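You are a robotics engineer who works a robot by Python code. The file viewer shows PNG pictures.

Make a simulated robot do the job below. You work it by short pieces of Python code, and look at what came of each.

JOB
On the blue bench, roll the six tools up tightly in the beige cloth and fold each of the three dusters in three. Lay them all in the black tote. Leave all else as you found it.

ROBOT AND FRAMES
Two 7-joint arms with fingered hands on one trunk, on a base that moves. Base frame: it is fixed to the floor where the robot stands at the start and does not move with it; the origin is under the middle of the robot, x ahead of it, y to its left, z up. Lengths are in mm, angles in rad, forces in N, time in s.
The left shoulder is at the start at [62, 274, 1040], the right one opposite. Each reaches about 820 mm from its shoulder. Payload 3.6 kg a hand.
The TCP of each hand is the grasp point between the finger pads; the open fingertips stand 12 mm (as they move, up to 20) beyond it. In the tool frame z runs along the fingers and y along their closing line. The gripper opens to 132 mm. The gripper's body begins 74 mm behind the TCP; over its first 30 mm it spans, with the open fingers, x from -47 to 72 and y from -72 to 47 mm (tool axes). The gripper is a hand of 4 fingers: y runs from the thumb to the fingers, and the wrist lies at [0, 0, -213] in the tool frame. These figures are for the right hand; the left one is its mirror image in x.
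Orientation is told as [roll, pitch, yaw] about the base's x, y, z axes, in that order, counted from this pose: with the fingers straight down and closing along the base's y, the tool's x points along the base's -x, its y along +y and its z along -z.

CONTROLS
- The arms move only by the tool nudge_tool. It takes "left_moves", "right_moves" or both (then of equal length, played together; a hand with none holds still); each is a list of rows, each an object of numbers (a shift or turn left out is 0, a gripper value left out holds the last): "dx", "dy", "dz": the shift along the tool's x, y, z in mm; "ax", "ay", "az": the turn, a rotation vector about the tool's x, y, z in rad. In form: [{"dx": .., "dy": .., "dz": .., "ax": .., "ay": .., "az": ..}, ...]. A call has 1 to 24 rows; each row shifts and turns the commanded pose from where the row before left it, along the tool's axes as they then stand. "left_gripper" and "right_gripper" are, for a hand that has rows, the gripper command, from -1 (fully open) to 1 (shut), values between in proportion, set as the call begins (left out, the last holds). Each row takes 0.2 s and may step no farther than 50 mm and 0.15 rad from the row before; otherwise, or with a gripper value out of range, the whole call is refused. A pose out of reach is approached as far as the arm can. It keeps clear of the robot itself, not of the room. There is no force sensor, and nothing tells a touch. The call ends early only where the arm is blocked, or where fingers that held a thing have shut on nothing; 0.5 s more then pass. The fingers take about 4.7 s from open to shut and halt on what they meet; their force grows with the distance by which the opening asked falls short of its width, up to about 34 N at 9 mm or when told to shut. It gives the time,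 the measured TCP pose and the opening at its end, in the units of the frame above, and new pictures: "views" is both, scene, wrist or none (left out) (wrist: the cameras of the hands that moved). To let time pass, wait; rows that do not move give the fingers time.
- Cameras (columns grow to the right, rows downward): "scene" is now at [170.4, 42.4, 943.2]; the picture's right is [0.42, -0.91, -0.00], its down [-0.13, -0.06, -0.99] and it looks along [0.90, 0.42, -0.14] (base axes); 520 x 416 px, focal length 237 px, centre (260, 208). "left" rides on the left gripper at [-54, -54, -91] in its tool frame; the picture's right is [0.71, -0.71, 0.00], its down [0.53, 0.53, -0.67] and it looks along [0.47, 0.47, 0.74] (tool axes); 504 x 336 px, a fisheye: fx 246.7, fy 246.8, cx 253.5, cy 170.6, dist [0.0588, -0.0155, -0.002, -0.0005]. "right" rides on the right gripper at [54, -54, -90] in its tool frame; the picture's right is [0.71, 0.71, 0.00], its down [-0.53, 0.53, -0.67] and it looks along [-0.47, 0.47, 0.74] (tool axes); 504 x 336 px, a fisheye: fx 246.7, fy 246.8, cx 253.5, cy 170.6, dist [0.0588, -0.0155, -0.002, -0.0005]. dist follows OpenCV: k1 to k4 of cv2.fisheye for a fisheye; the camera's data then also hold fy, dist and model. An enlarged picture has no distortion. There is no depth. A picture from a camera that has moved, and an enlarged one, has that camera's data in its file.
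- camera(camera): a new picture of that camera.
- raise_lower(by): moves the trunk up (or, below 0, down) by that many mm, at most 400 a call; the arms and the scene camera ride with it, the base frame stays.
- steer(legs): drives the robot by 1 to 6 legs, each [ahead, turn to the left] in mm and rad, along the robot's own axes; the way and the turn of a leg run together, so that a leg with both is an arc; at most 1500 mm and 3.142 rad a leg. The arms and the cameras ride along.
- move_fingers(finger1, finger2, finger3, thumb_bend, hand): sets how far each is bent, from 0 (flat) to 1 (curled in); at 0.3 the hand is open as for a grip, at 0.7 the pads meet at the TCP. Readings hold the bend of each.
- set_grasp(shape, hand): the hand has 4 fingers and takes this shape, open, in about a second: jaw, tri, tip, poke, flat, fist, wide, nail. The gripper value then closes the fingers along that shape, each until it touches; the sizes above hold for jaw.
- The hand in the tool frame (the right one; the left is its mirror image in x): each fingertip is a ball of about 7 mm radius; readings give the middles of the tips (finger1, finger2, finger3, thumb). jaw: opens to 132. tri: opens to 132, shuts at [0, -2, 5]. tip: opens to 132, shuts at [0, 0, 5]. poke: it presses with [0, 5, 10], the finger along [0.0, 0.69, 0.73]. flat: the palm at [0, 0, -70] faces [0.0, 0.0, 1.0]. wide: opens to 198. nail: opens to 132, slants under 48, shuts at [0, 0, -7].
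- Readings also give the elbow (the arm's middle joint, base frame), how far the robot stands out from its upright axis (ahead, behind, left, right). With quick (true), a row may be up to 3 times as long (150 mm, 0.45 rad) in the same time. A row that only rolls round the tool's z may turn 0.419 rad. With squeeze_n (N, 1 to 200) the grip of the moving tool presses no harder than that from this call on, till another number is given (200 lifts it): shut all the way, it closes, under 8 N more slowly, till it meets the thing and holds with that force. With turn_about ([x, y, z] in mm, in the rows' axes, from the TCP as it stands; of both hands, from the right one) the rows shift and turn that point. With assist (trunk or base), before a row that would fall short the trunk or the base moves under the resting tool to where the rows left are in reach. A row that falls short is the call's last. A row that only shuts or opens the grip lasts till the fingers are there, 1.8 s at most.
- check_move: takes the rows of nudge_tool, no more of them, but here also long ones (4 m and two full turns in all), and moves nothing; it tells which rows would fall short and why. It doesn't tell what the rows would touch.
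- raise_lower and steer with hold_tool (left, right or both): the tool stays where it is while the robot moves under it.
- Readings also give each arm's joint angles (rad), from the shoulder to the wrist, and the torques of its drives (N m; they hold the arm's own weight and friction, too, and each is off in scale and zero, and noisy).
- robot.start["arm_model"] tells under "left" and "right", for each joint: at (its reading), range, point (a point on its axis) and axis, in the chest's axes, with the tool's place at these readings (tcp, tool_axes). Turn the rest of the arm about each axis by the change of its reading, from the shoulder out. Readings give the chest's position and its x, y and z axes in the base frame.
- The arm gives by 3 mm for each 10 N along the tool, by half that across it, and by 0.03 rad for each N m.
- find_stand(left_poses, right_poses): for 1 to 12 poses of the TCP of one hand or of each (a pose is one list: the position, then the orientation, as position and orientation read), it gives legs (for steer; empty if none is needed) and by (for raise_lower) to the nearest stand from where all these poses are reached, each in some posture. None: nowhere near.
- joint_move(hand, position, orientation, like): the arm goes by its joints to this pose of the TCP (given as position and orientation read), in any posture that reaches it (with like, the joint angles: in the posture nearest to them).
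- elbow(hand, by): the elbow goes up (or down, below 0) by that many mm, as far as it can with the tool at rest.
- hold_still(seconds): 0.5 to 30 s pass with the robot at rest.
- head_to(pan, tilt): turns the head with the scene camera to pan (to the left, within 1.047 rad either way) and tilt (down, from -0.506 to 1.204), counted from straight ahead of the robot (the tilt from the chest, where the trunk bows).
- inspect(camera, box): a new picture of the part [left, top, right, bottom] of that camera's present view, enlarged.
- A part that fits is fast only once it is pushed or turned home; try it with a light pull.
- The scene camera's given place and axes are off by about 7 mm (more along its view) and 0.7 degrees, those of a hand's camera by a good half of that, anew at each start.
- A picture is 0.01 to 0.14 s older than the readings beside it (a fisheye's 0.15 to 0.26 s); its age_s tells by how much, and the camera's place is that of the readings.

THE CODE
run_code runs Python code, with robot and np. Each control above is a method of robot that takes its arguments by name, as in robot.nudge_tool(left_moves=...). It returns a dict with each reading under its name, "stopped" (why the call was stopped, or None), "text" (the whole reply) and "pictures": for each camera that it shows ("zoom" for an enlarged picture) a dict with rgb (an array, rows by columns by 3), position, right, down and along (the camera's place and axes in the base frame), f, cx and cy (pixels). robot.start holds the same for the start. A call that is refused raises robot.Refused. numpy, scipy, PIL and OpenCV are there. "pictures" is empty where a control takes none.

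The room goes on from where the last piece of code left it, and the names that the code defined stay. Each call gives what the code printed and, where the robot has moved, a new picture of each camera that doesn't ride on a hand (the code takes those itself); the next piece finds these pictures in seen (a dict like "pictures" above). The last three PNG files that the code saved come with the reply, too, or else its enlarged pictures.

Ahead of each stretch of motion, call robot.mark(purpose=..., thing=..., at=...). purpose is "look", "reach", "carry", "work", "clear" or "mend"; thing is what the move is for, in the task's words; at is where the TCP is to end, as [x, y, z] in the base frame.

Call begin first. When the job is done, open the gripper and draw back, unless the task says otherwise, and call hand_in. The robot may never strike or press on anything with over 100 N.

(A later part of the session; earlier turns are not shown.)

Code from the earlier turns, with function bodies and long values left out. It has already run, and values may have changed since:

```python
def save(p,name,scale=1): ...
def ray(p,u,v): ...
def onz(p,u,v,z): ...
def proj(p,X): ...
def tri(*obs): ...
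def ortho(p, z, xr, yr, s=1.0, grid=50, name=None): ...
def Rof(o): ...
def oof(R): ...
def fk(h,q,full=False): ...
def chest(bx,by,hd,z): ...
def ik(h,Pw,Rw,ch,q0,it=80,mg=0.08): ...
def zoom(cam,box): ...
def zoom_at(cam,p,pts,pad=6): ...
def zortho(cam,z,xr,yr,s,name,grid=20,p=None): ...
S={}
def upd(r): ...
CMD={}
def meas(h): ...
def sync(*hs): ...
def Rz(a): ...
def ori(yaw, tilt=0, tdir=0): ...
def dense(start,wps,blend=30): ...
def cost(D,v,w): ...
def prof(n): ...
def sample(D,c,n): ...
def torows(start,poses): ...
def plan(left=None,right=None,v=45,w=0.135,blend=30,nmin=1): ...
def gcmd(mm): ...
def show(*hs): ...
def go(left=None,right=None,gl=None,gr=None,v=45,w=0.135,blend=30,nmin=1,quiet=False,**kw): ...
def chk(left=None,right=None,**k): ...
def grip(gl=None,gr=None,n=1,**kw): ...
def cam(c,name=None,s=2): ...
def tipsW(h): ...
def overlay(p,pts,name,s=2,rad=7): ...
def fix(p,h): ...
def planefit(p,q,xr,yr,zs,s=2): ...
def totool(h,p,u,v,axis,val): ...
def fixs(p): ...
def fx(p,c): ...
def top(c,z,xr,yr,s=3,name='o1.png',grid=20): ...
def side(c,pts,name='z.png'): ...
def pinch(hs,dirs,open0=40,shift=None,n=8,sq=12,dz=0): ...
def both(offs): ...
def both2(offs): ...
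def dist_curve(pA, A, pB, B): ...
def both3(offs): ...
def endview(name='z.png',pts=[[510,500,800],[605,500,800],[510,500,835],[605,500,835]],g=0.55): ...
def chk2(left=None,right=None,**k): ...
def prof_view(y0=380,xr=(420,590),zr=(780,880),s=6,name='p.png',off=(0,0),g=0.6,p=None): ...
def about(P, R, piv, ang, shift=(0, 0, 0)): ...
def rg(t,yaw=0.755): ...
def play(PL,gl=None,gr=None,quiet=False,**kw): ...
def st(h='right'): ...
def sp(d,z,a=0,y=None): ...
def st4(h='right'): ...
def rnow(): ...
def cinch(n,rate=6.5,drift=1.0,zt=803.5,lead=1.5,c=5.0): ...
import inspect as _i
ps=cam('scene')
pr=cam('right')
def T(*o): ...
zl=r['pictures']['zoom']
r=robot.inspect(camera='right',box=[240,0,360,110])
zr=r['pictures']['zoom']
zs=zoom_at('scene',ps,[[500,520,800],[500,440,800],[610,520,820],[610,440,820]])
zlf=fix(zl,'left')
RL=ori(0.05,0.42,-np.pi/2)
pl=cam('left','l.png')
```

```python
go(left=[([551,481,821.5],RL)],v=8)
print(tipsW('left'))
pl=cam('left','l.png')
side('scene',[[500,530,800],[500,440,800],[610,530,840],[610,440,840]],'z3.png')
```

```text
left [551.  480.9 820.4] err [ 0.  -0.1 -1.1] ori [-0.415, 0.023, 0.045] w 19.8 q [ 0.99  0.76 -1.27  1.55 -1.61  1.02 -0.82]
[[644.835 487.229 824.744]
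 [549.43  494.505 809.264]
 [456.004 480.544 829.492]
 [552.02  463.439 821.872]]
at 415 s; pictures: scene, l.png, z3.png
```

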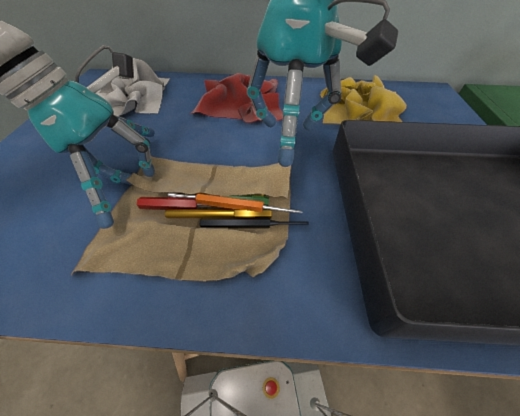

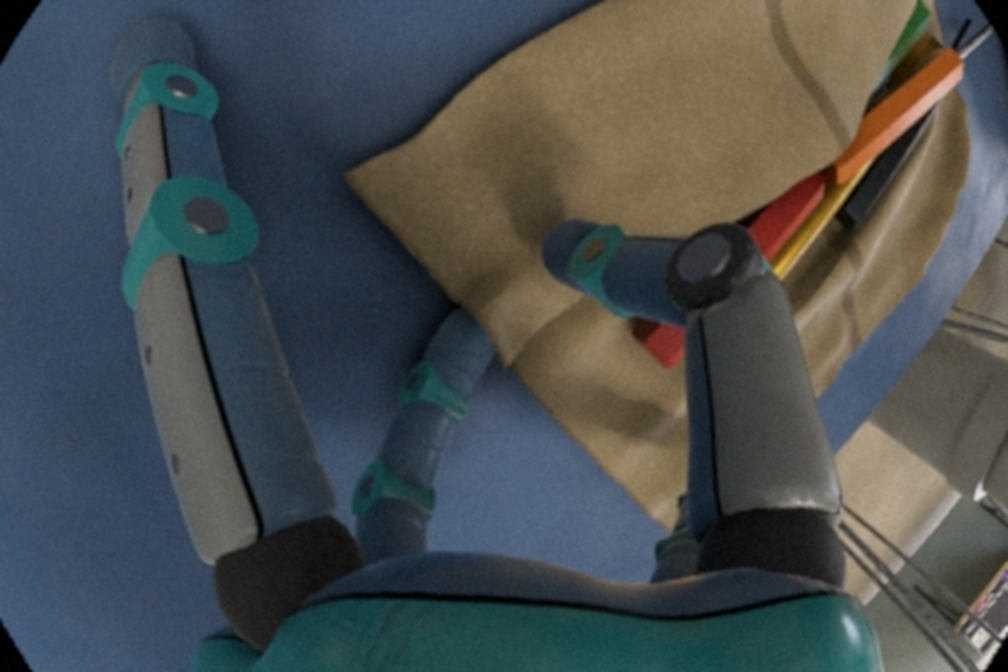

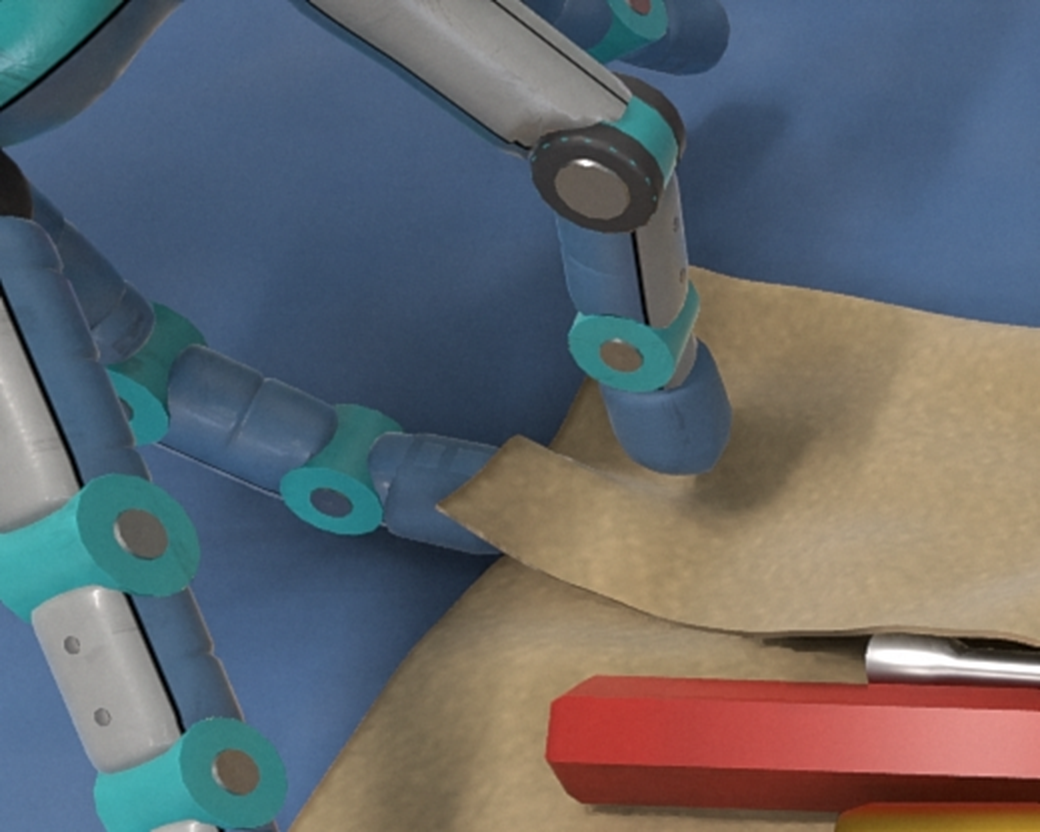

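```python
go(left=[([551,480,825],RL)],gl=0,v=2,squeeze_n=12,nmin=4)
grip(gl=0,n=2)
robot.mark(purpose="mend", thing="beige cloth", at=[640,485,830])
RL2=ori(0.05,0.2,-np.pi/2)
go(left=[([560,484,845],RL),([590,486,866],RL2)],v=20)
print(S['left_bend'] if 'left_bend' in S else S.keys())
p=cam('scene','s.png')
pl=cam('left','l.png')
```

```text
left [551.1 479.8 823.9] err [ 0.1 -0.2 -1.1] ori [-0.417, 0.023, 0.045] w 0.0 q [ 0.99  0.76 -1.27  1.55 -1.61  1.03 -0.81]
left [551.1 479.9 823.8] err [ 0.1 -0.1 -1.2] ori [-0.415, 0.023, 0.045] w 0.0 q [ 0.99  0.76 -1.27  1.55 -1.61  1.03 -0.81]
left [590.5 486.3 865.6] err [ 0.5  0.3 -0.4] ori [-0.199, 0.011, 0.047] w 0.0 q [ 1.18  0.68 -1.32  1.46 -1.66  1.22 -0.7 ]
[0.28, 0.67, 0.27, 0.7]
at 420 s; pictures: scene, s.png, l.png
```

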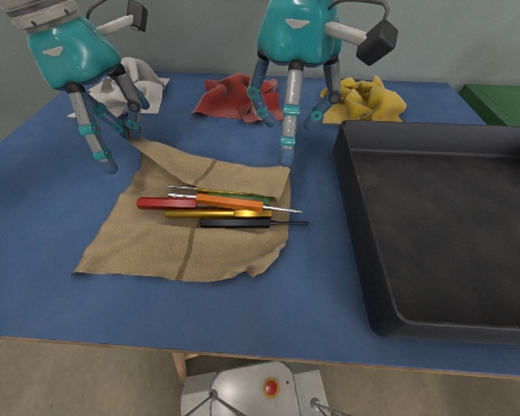

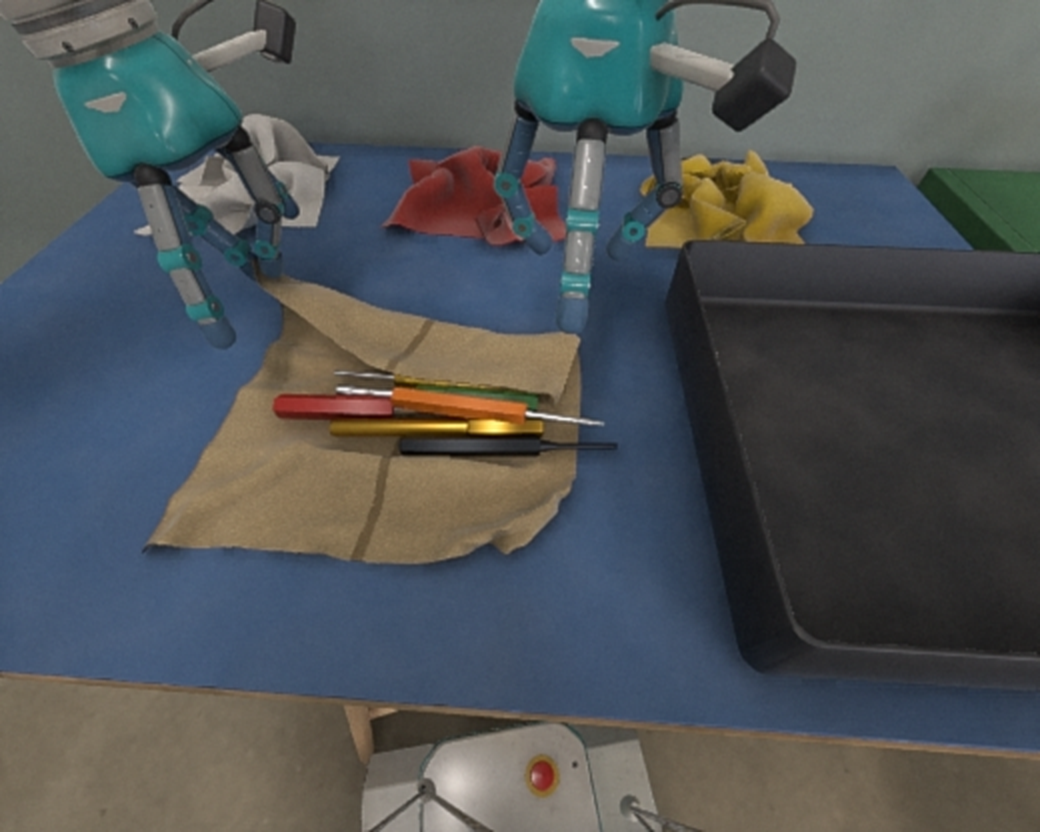

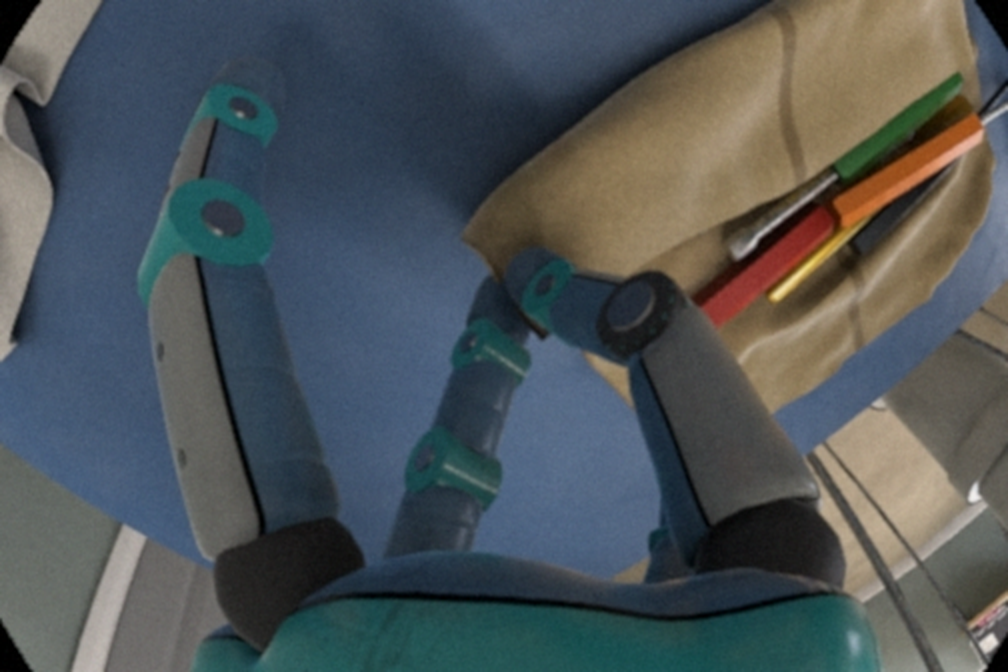

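```python
go(left=[([622,486,862],RL2),([645,486,848],RL2)],v=20)
p=cam('scene','s.png')
pl=cam('left','l.png')
pr=cam('right','r.png')
```

```text
left [645.1 486.  847.4] err [ 0.1  0.  -0.6] ori [-0.202, 0.012, 0.049] w 0.0 q [ 1.21  0.51 -1.3   1.09 -1.6   1.22 -0.92]
at 421 s; pictures: scene, s.png, l.png, r.png
```

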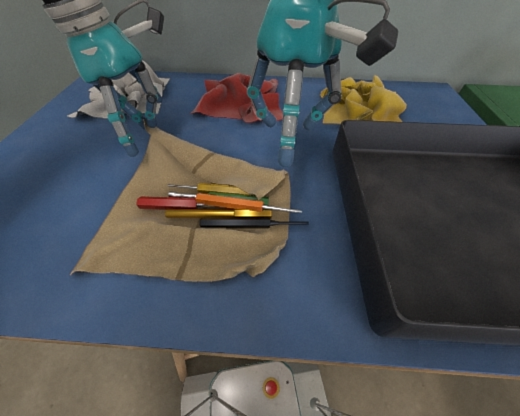

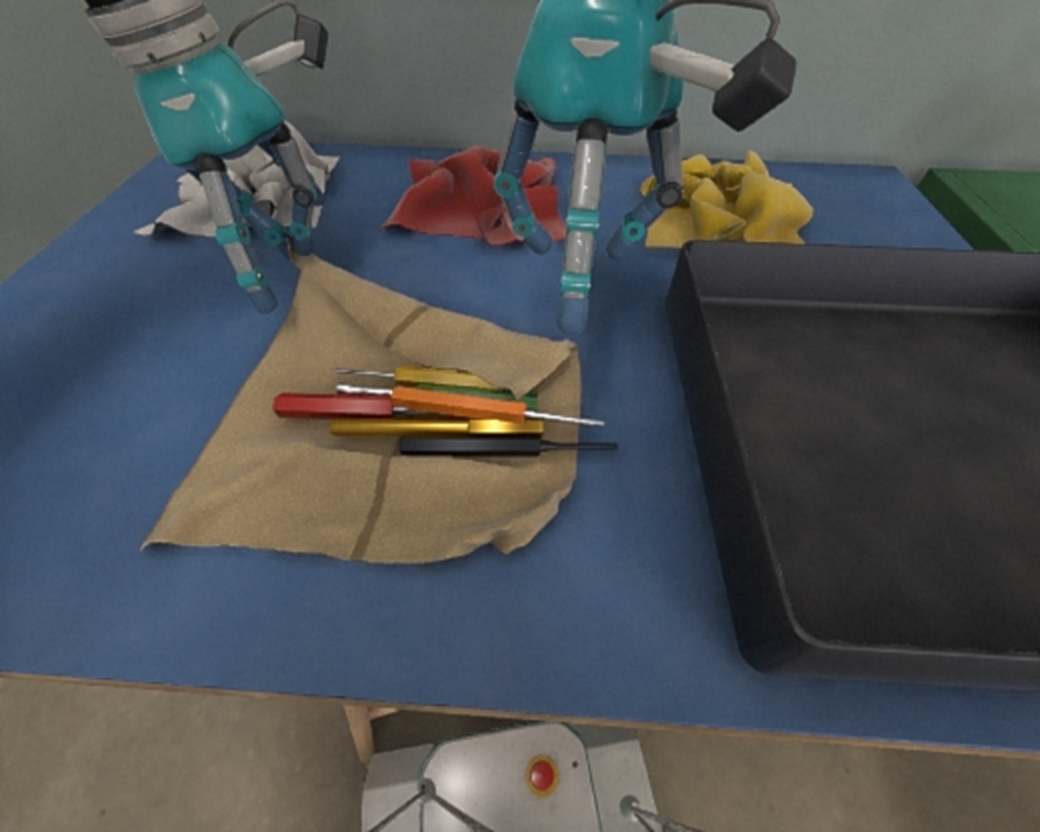

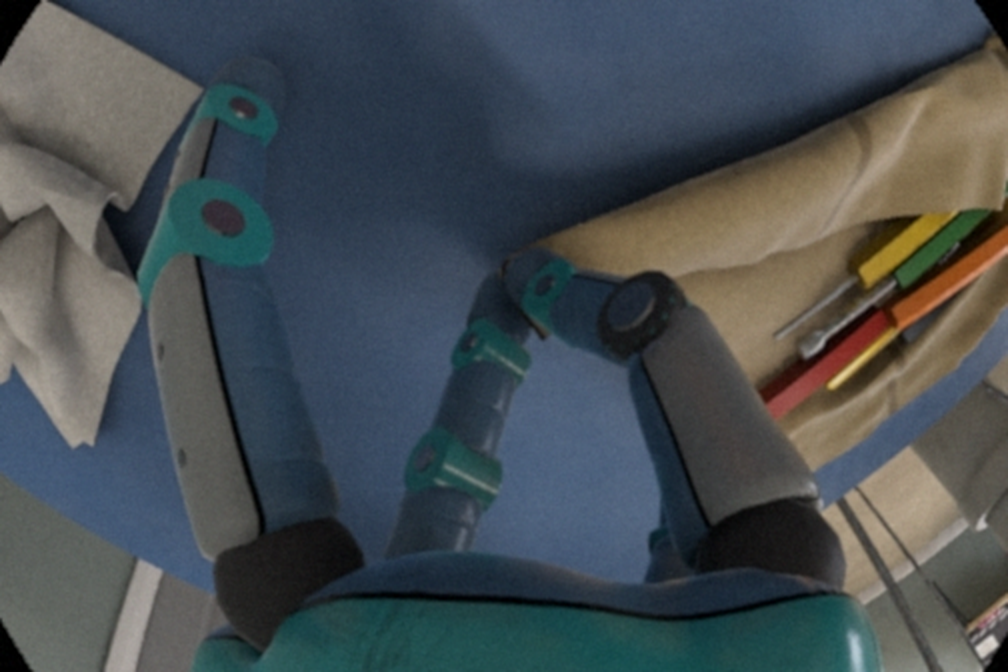

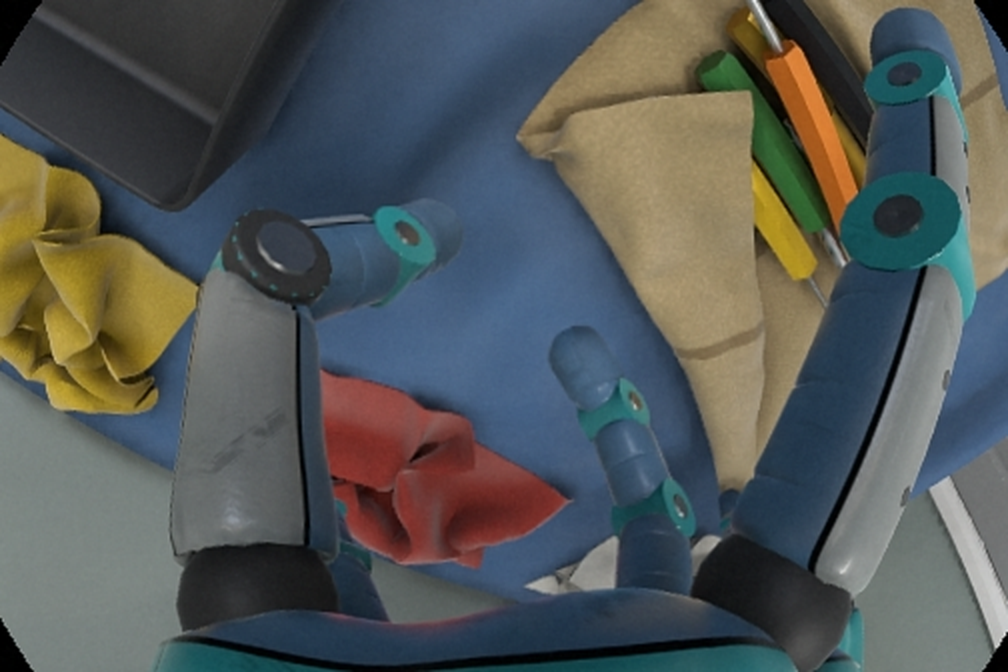

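```python
zs=zoom_at('scene',p,[[490,420,800],[490,235,800],[610,420,840],[610,235,840]]); save(zs,'z1.png',2)
r=robot.inspect(camera='right',box=[245,10,425,190]); zr=r['pictures']['zoom']; save(zr,'z2.png',2)
r=robot.inspect(camera='left',box=[384,10,504,140]); zl=r['pictures']['zoom']; save(zl,'z3.png',2)
```

```text
at 421 s; pictures: z1.png, z2.png, z3.png
```

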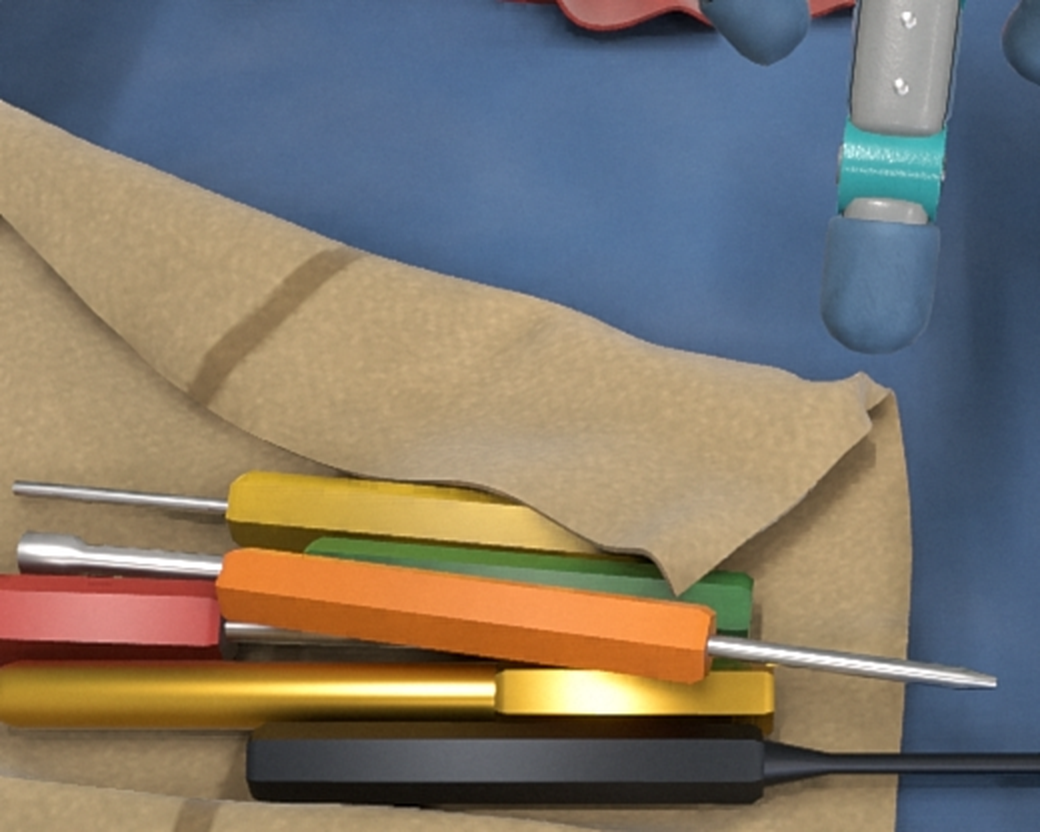

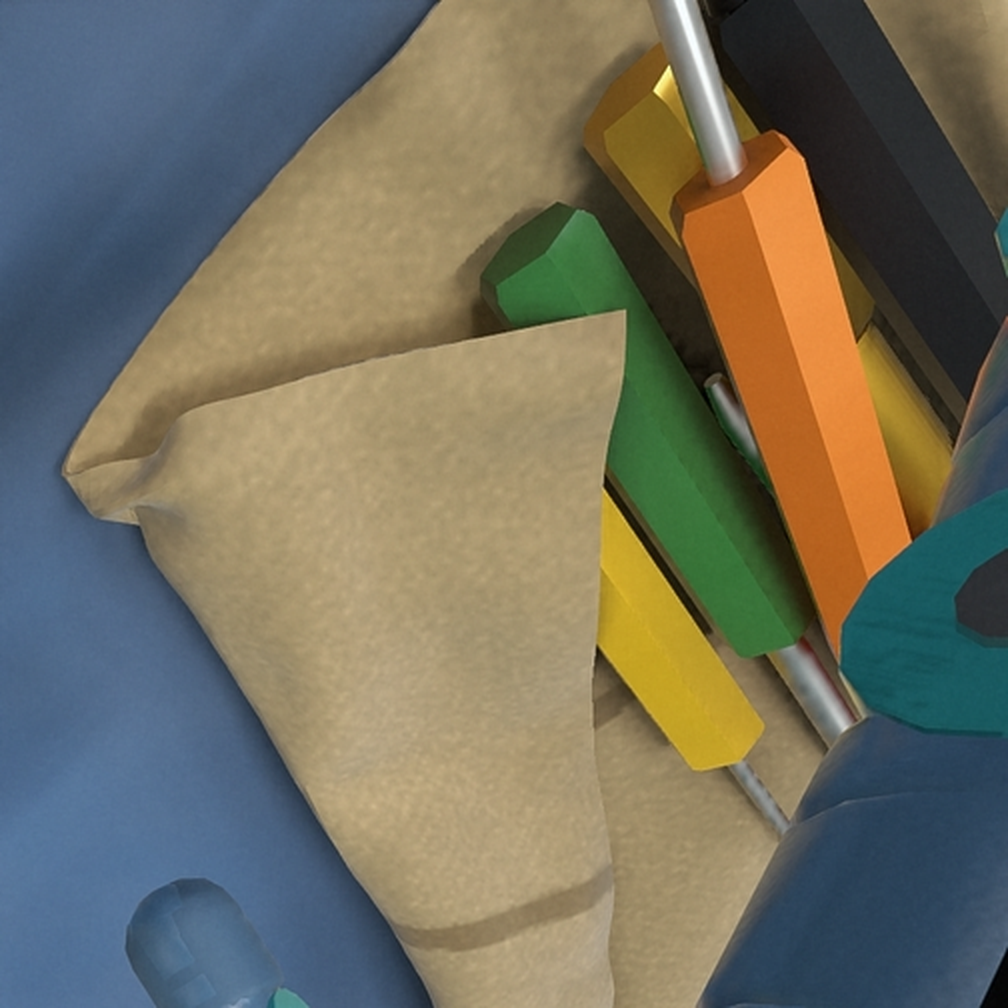

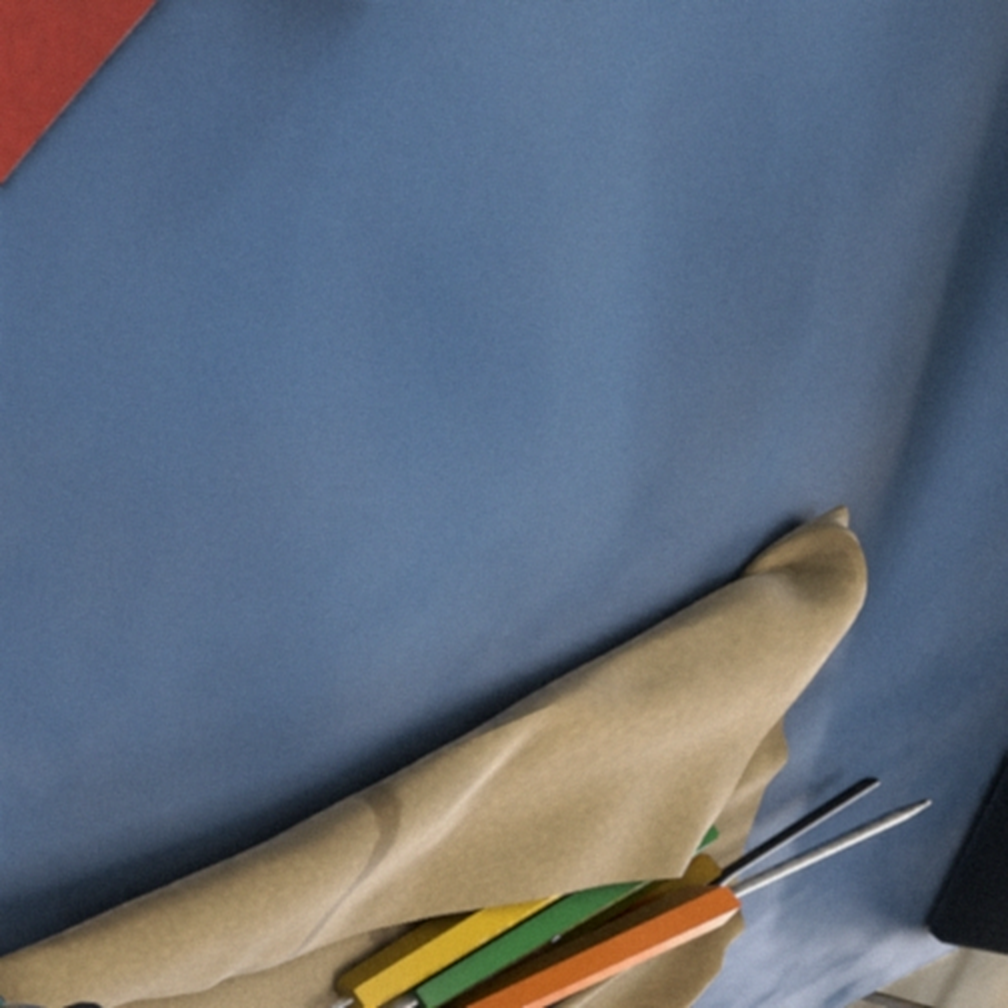

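```python
zrf=fix(zr,'right')
for nm,a,b in [('corner',(678,595),(626,310)),('edge bend',(868,432),(185,412)),('stripe end',(198,403),(610,880)),('fold',(890,391),(63,468)),('yel end',(230,515),(738,760)),('green R',(750,576),(497,290)),('orange R',(712,645),(728,178))]:
    print(nm, tri((zs,a[0]/2,a[1]/2),(zrf,b[0]/2,b[1]/2)))
# side-edge mid points: intersect epipolar with right-cam line
import numpy as np
E_s=[(720,560),(770,527),(806,500)]
E_r=np.array([(626,310),(500,333),(400,355),(300,380),(200,406)])
for a in E_s:
    best=None
    for t in np.linspace(0,4,81):
        i=min(int(t),3); b=E_r[i]+(E_r[i+1]-E_r[i])*(t-i)
        P,e=tri((zs,a[0]/2,a[1]/2),(zrf,b[0]/2,b[1]/2))
        if best is None or e[0]<best[1]: best=(P,e[0],b)
    print(a,best)
```

```text
corner (array([502.6, 295.2, 812.8]), [1.6, 1.6])
edge bend (array([551.7, 255.5, 809.2]), [1.2, 1.2])
stripe end (array([566.2, 402.8, 801.9]), [1.6, 1.6])
fold (array([572.2, 248.2, 801.5]), [1.9, 1.9])
yel end (array([531.3, 389.8, 804.6]), [0.5, 0.5])
green R (array([512. , 280.8, 807.6]), [1.7, 1.7])
orange R (array([486.8, 289. , 817.5]), [1.2, 1.2])
(720, 560) (array([503.7, 288.4, 823.1]), 0.1, array([626., 310.]))
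(770, 527) (array([515.8, 278.6, 819.3]), 0.0, array([495. , 334.1]))
(806, 500) (array([526.1, 271.1, 816.1]), 0.0, array([395.  , 356.25]))
at 421 s; pictures: none, as the robot has not moved
```

```python
RR=ori(-0.3,0.42,np.pi/2-0.3); print(RR)
print(chk2(None,[([542,262,850],RR),([537,262,818],RR),([543,285,818],RR),([590,272,870],ori(-0.12,0.2,np.pi/2)),([635,256,830],ori(-0.12))]))
robot.mark(purpose="reach", thing="beige cloth", at=[543,285,818])
go(right=[([542,260,850],RR),([537,261,818.5],RR)],gr=20,v=35)
print(tipsW('right'))
pr=cam('right','r.png')
side('scene',[[480,330,800],[480,200,800],[610,330,850],[610,200,850]],'z3.png')
```

```text
[[-0.955  0.27   0.121]
 [ 0.296  0.872  0.39 ]
 [-0.     0.408 -0.913]]
every row is in reach
right [536.9 260.8 818.3] err [-0.1 -0.2 -0.2] ori [0.416, 0.002, -0.297] w 19.2 q [ 1.11  0.75 -1.57  1.9   0.96 -0.83  0.43]
[[443.077 285.289 827.641]
 [542.392 278.046 820.392]
 [626.171 230.894 825.438]
 [533.026 247.879 806.765]]
at 423 s; pictures: scene, r.png, z3.png
```

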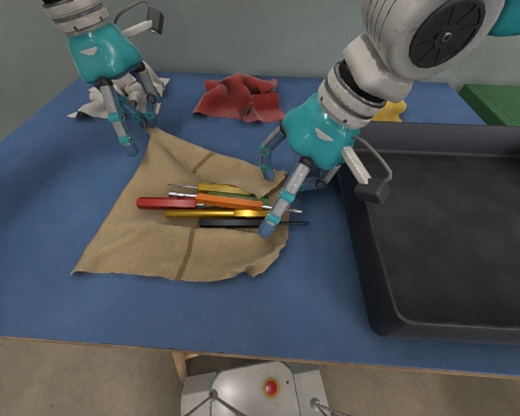

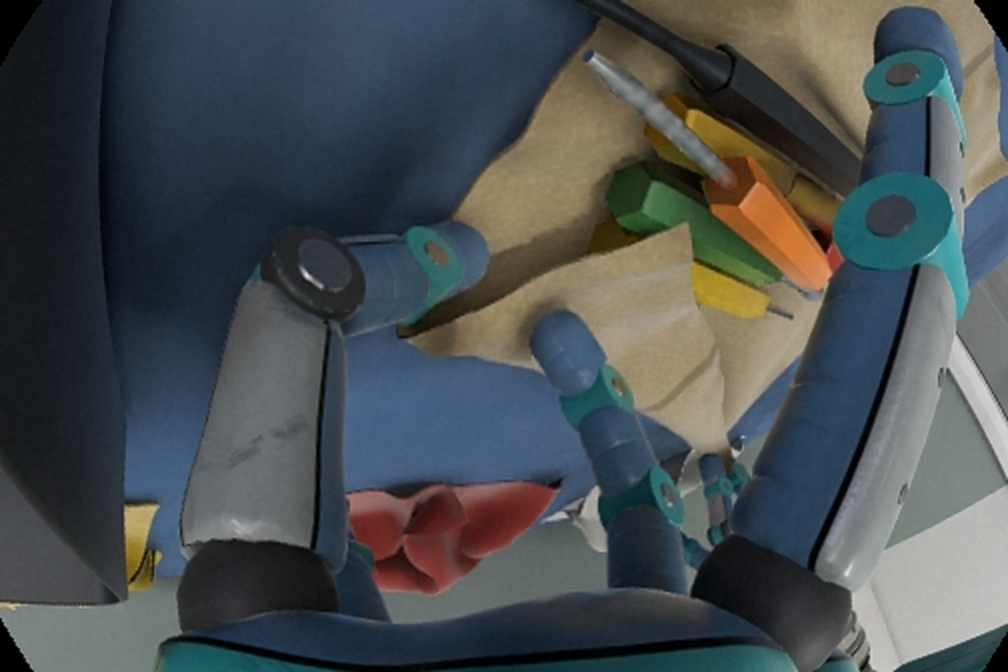

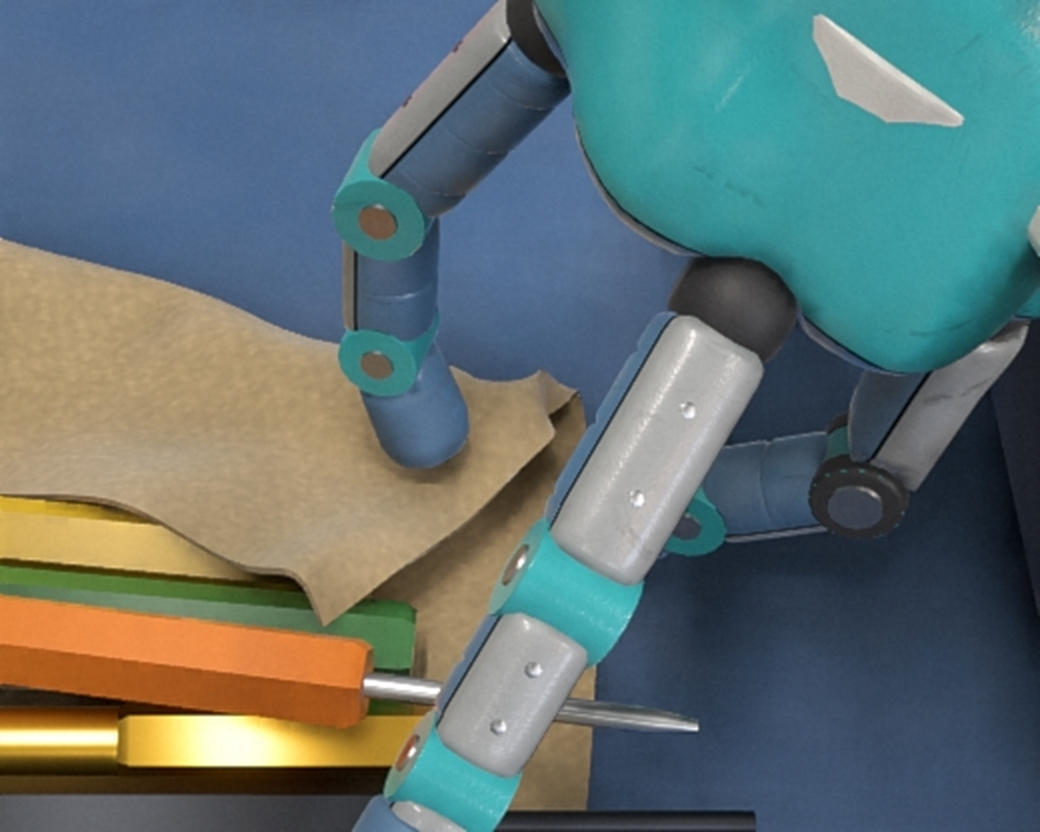

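```python
go(right=[([538,284,819],RR)],v=10)
pr=cam('right','r0.png')
go(right=[([539,286,832],RR)],gr=0,v=3.5,squeeze_n=12,nmin=4)
go(right=[([546,284,845],RR)],v=6)
print(S['right_bend'])
pr=cam('right','r.png')
p=cam('scene','s.png')
```

```text
right [538.1 284.1 819.8] err [0.1 0.1 0.8] ori [0.415, 0.002, -0.295] w 19.2 q [ 1.13  0.68 -1.56  1.85  0.97 -0.85  0.45]
right [538.9 286.  832.4] err [-0.1  0.   0.4] ori [0.415, 0.0, -0.297] w 0.0 q [ 1.15  0.69 -1.55  1.87  0.99 -0.87  0.45]
right [546.1 283.8 845.2] err [ 0.1 -0.2  0.2] ori [0.415, 0.002, -0.297] w 0.0 q [ 1.18  0.71 -1.54  1.88  1.03 -0.87  0.43]
[0.28, 0.68, 0.27, 0.7]
at 429 s; pictures: scene, r0.png, r.png, s.png
```

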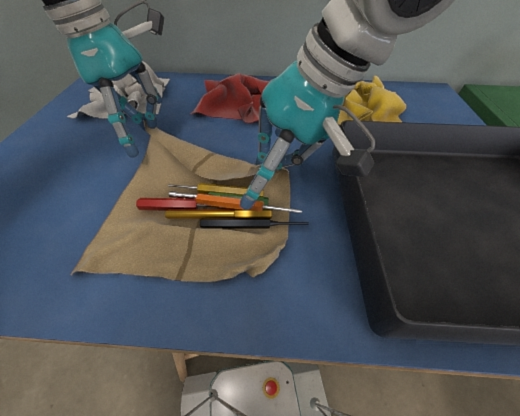

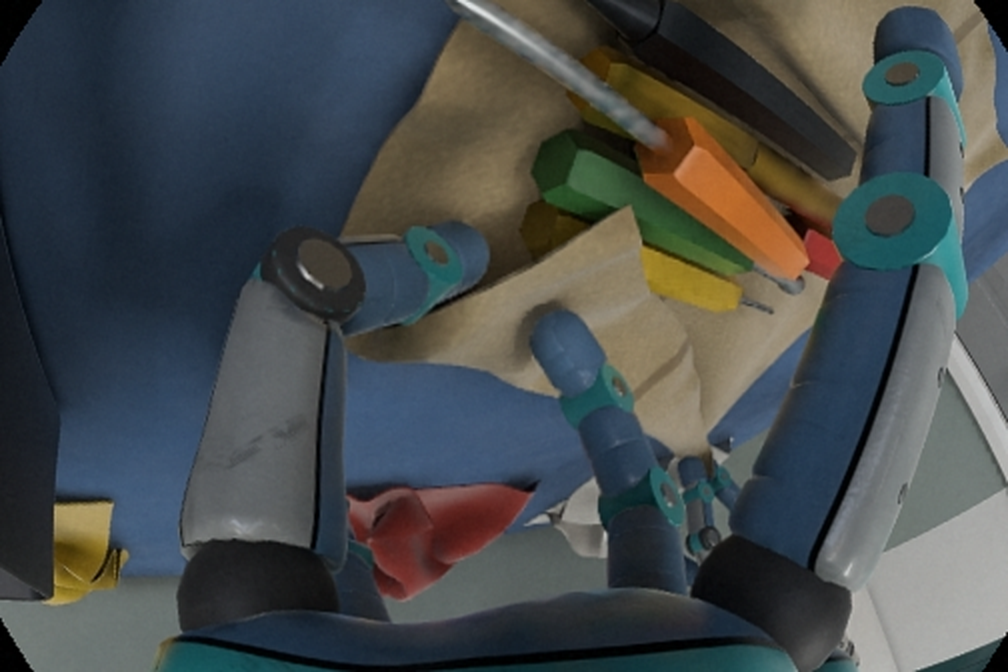

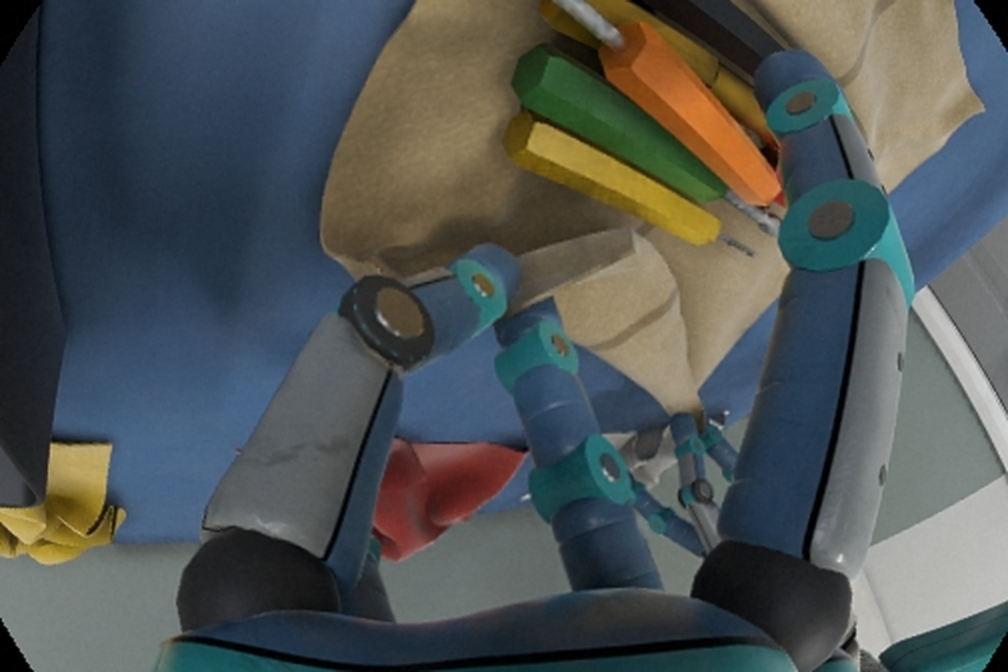

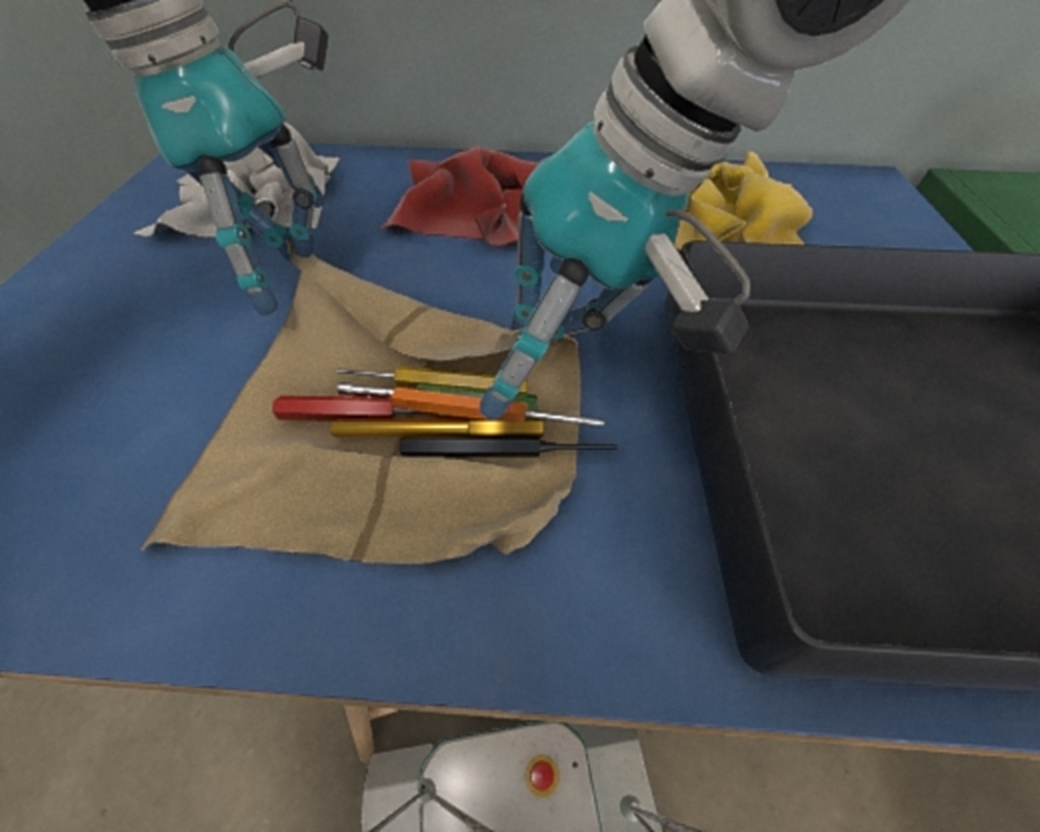

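```python
Ra=ori(-0.7,0.3,np.pi/2-0.4); Rb=ori(-1.2,0.15,np.pi/2-0.8)
Lw=[([648,486,845],RL2),([652,486,835],ori(0.35,0.15,-np.pi/2)),([655,485,826],ori(0.6,0.1,-np.pi/2))]
Rw=[([575,268,862],Ra),([606,256,852],Rb),([620,254,832],Rb)]
print(chk2(Lw,Rw))
robot.mark(purpose="mend", thing="beige cloth", at=[620,254,832])
go(left=Lw,right=Rw,v=22)
pr=cam('right','r.png')
p=cam('scene','s.png')
```

```text
every row is in reach
left [655.7 485.7 825.6] err [ 0.7  0.7 -0.4] ori [-0.082, 0.051, 0.599] w 0.0 q [ 1.23  0.41 -1.35  0.95 -1.67  1.23 -0.37]
right [619.4 253.7 832.3] err [-0.6 -0.3  0.3] ori [0.14, 0.056, -1.196] w 0.0 q [ 1.2   0.58 -1.44  1.52  1.21 -1.17  1.02]
at 432 s; pictures: scene, r.png, s.png
```

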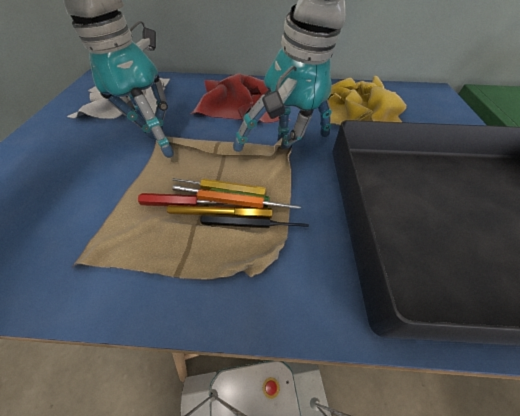

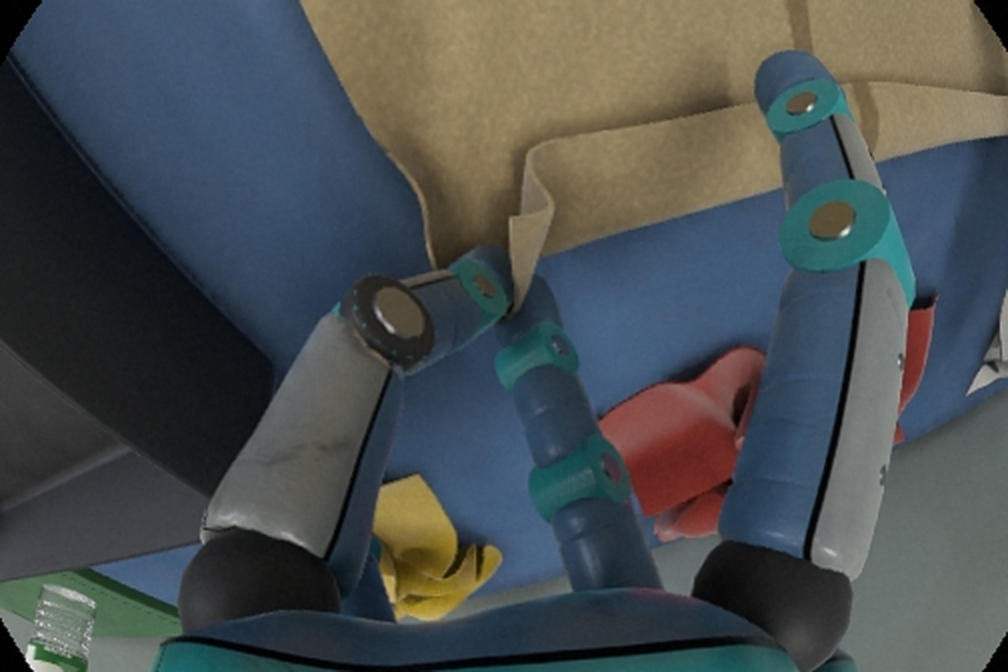

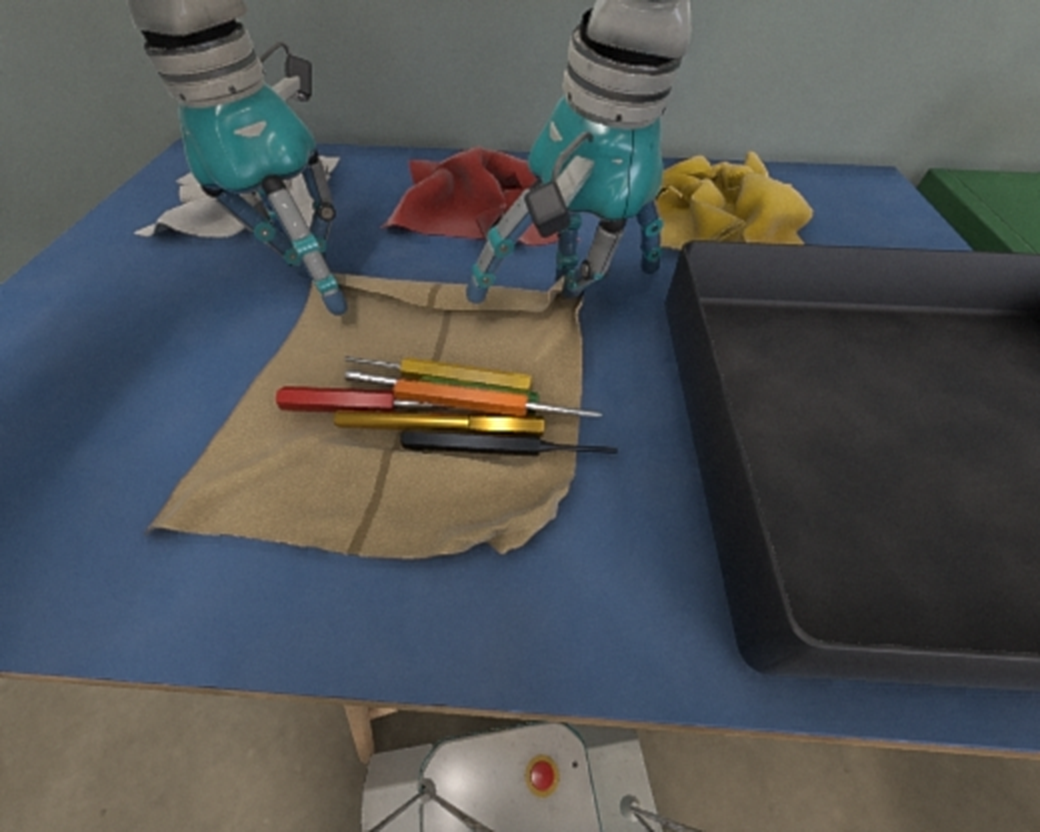

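```python
robot.mark(purpose="clear", thing="beige cloth", at=[645,254,870])
grip(gl=28,gr=28,n=2)
RLx=CMD['left'][1]
Lw=[([668,490,826],RLx),([668,500,850],RLx)]
Rw=[([655,256,822],Rb),([655,258,850],Rb)]
print(chk2(Lw,Rw))
go(left=Lw,right=Rw,v=18,blend=8)
pr=cam('right','r.png')
p=cam('scene','s.png')
top('scene',803,(370,700),(200,540),3,'o1.png')
```

```text
left [655.7 485.7 825.1] err [ 0.7  0.7 -0.9] ori [-0.082, 0.051, 0.597] w 28.2 q [ 1.23  0.41 -1.35  0.95 -1.67  1.23 -0.37]
right [619.6 253.4 832.6] err [-0.4 -0.6  0.6] ori [0.14, 0.056, -1.196] w 29.6 q [ 1.2   0.58 -1.44  1.53  1.21 -1.17  1.02]
every row is in reach
left [668.3 500.6 849.5] err [ 0.3  0.6 -0.5] ori [-0.082, 0.051, 0.597] w 28.2 q [ 1.26  0.43 -1.33  0.92 -1.64  1.27 -0.42]
right [654.7 257.6 850.2] err [-0.3 -0.4  0.2] ori [0.138, 0.056, -1.198] w 29.6 q [ 1.25  0.55 -1.42  1.39  1.3  -1.17  0.91]
at 435 s; pictures: scene, r.png, s.png, o1.png
```

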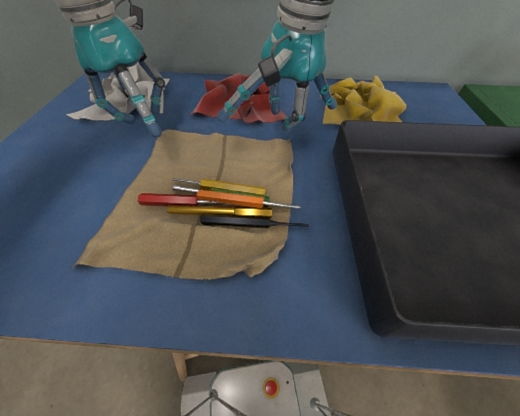

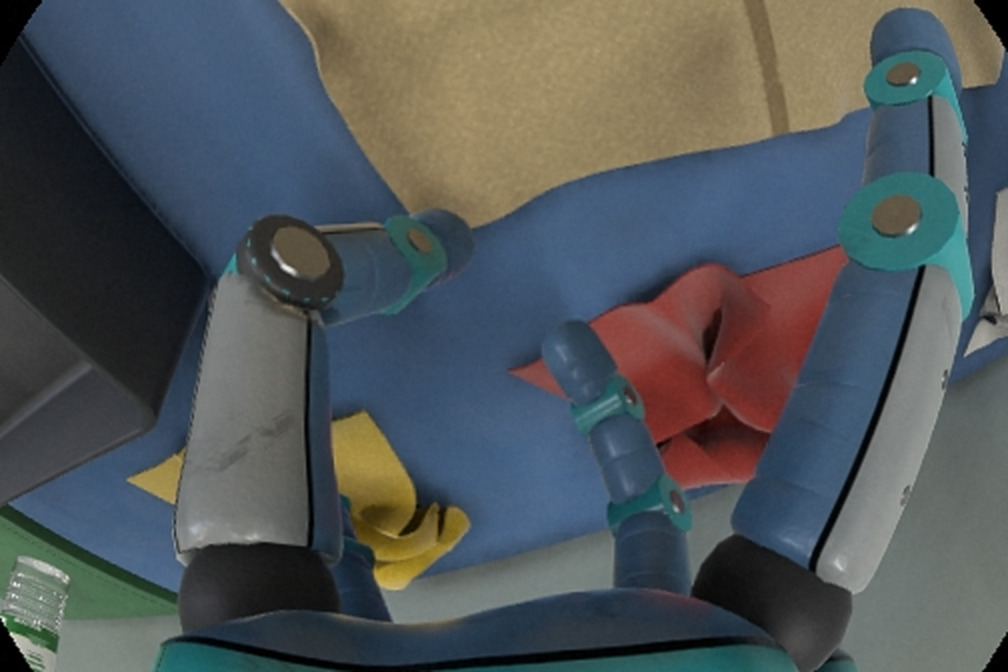

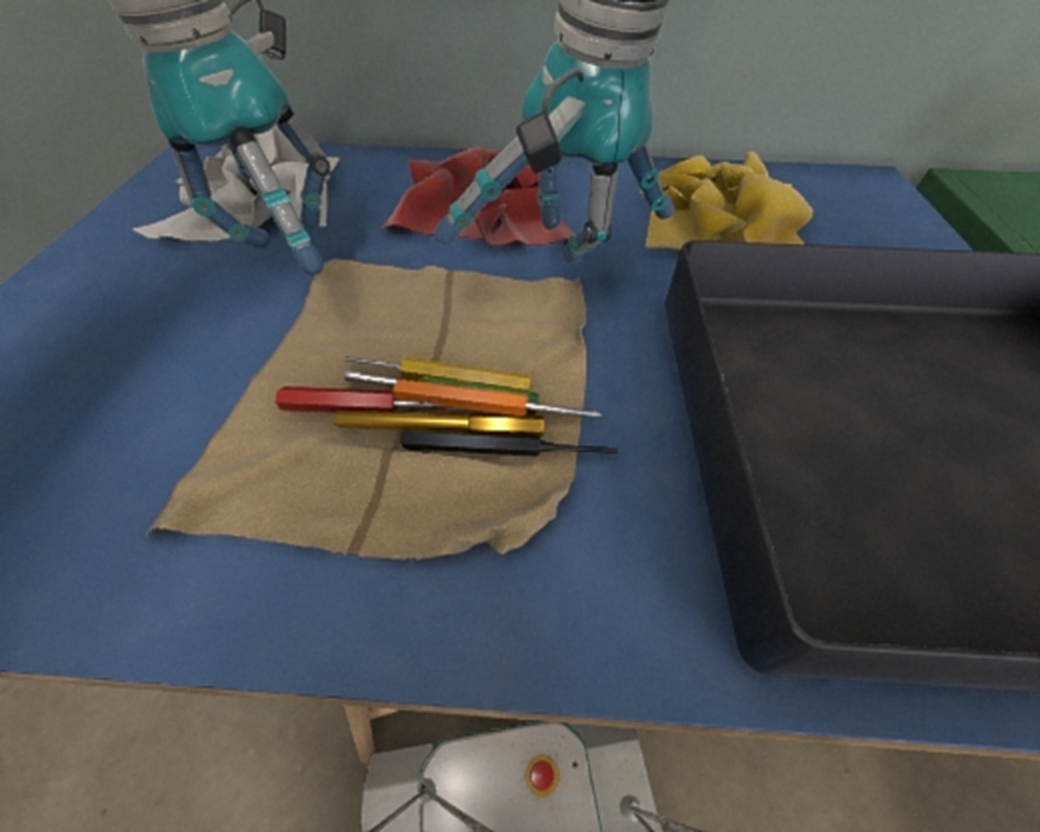

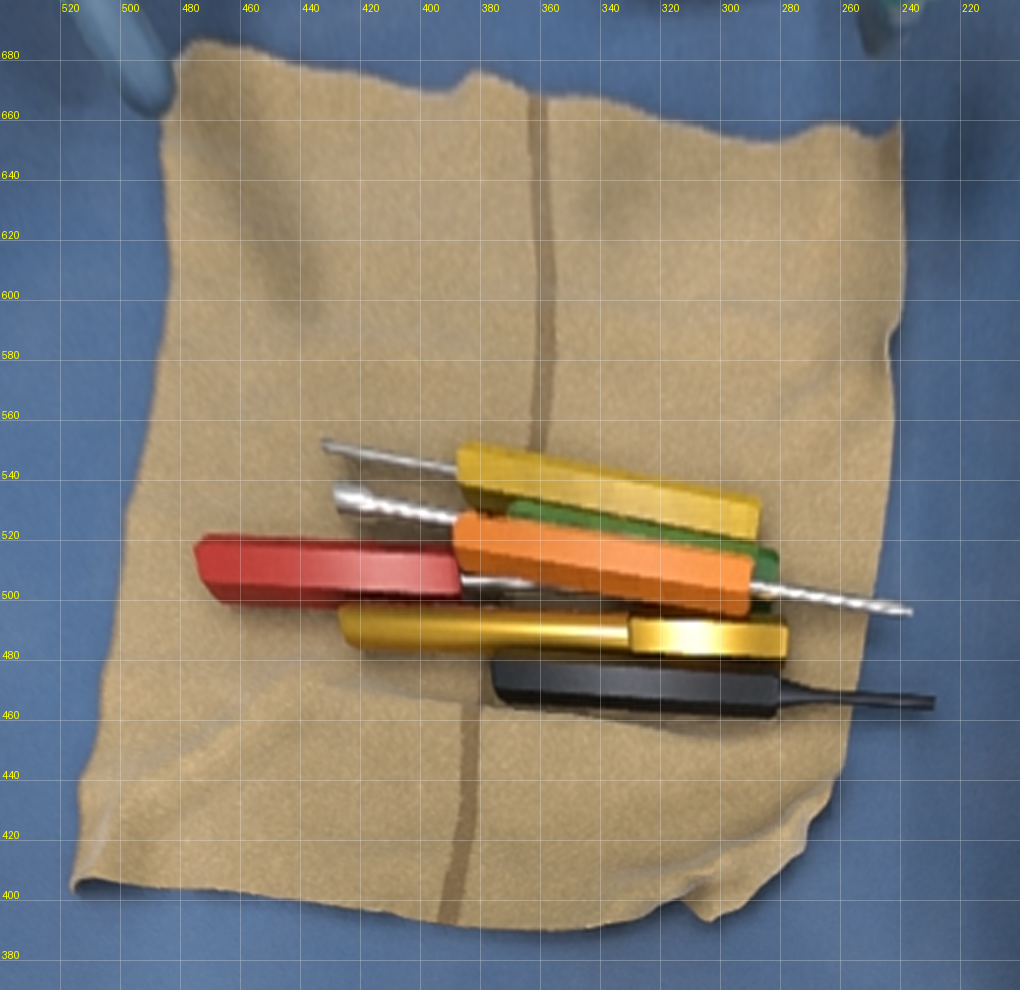

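```python
top('scene',803,(360,480),(230,370),7,'o1.png',10)
top('scene',811,(440,570),(215,490),4,'o2.png',10)
```

```text
at 435 s; pictures: o1.png, o2.png
```

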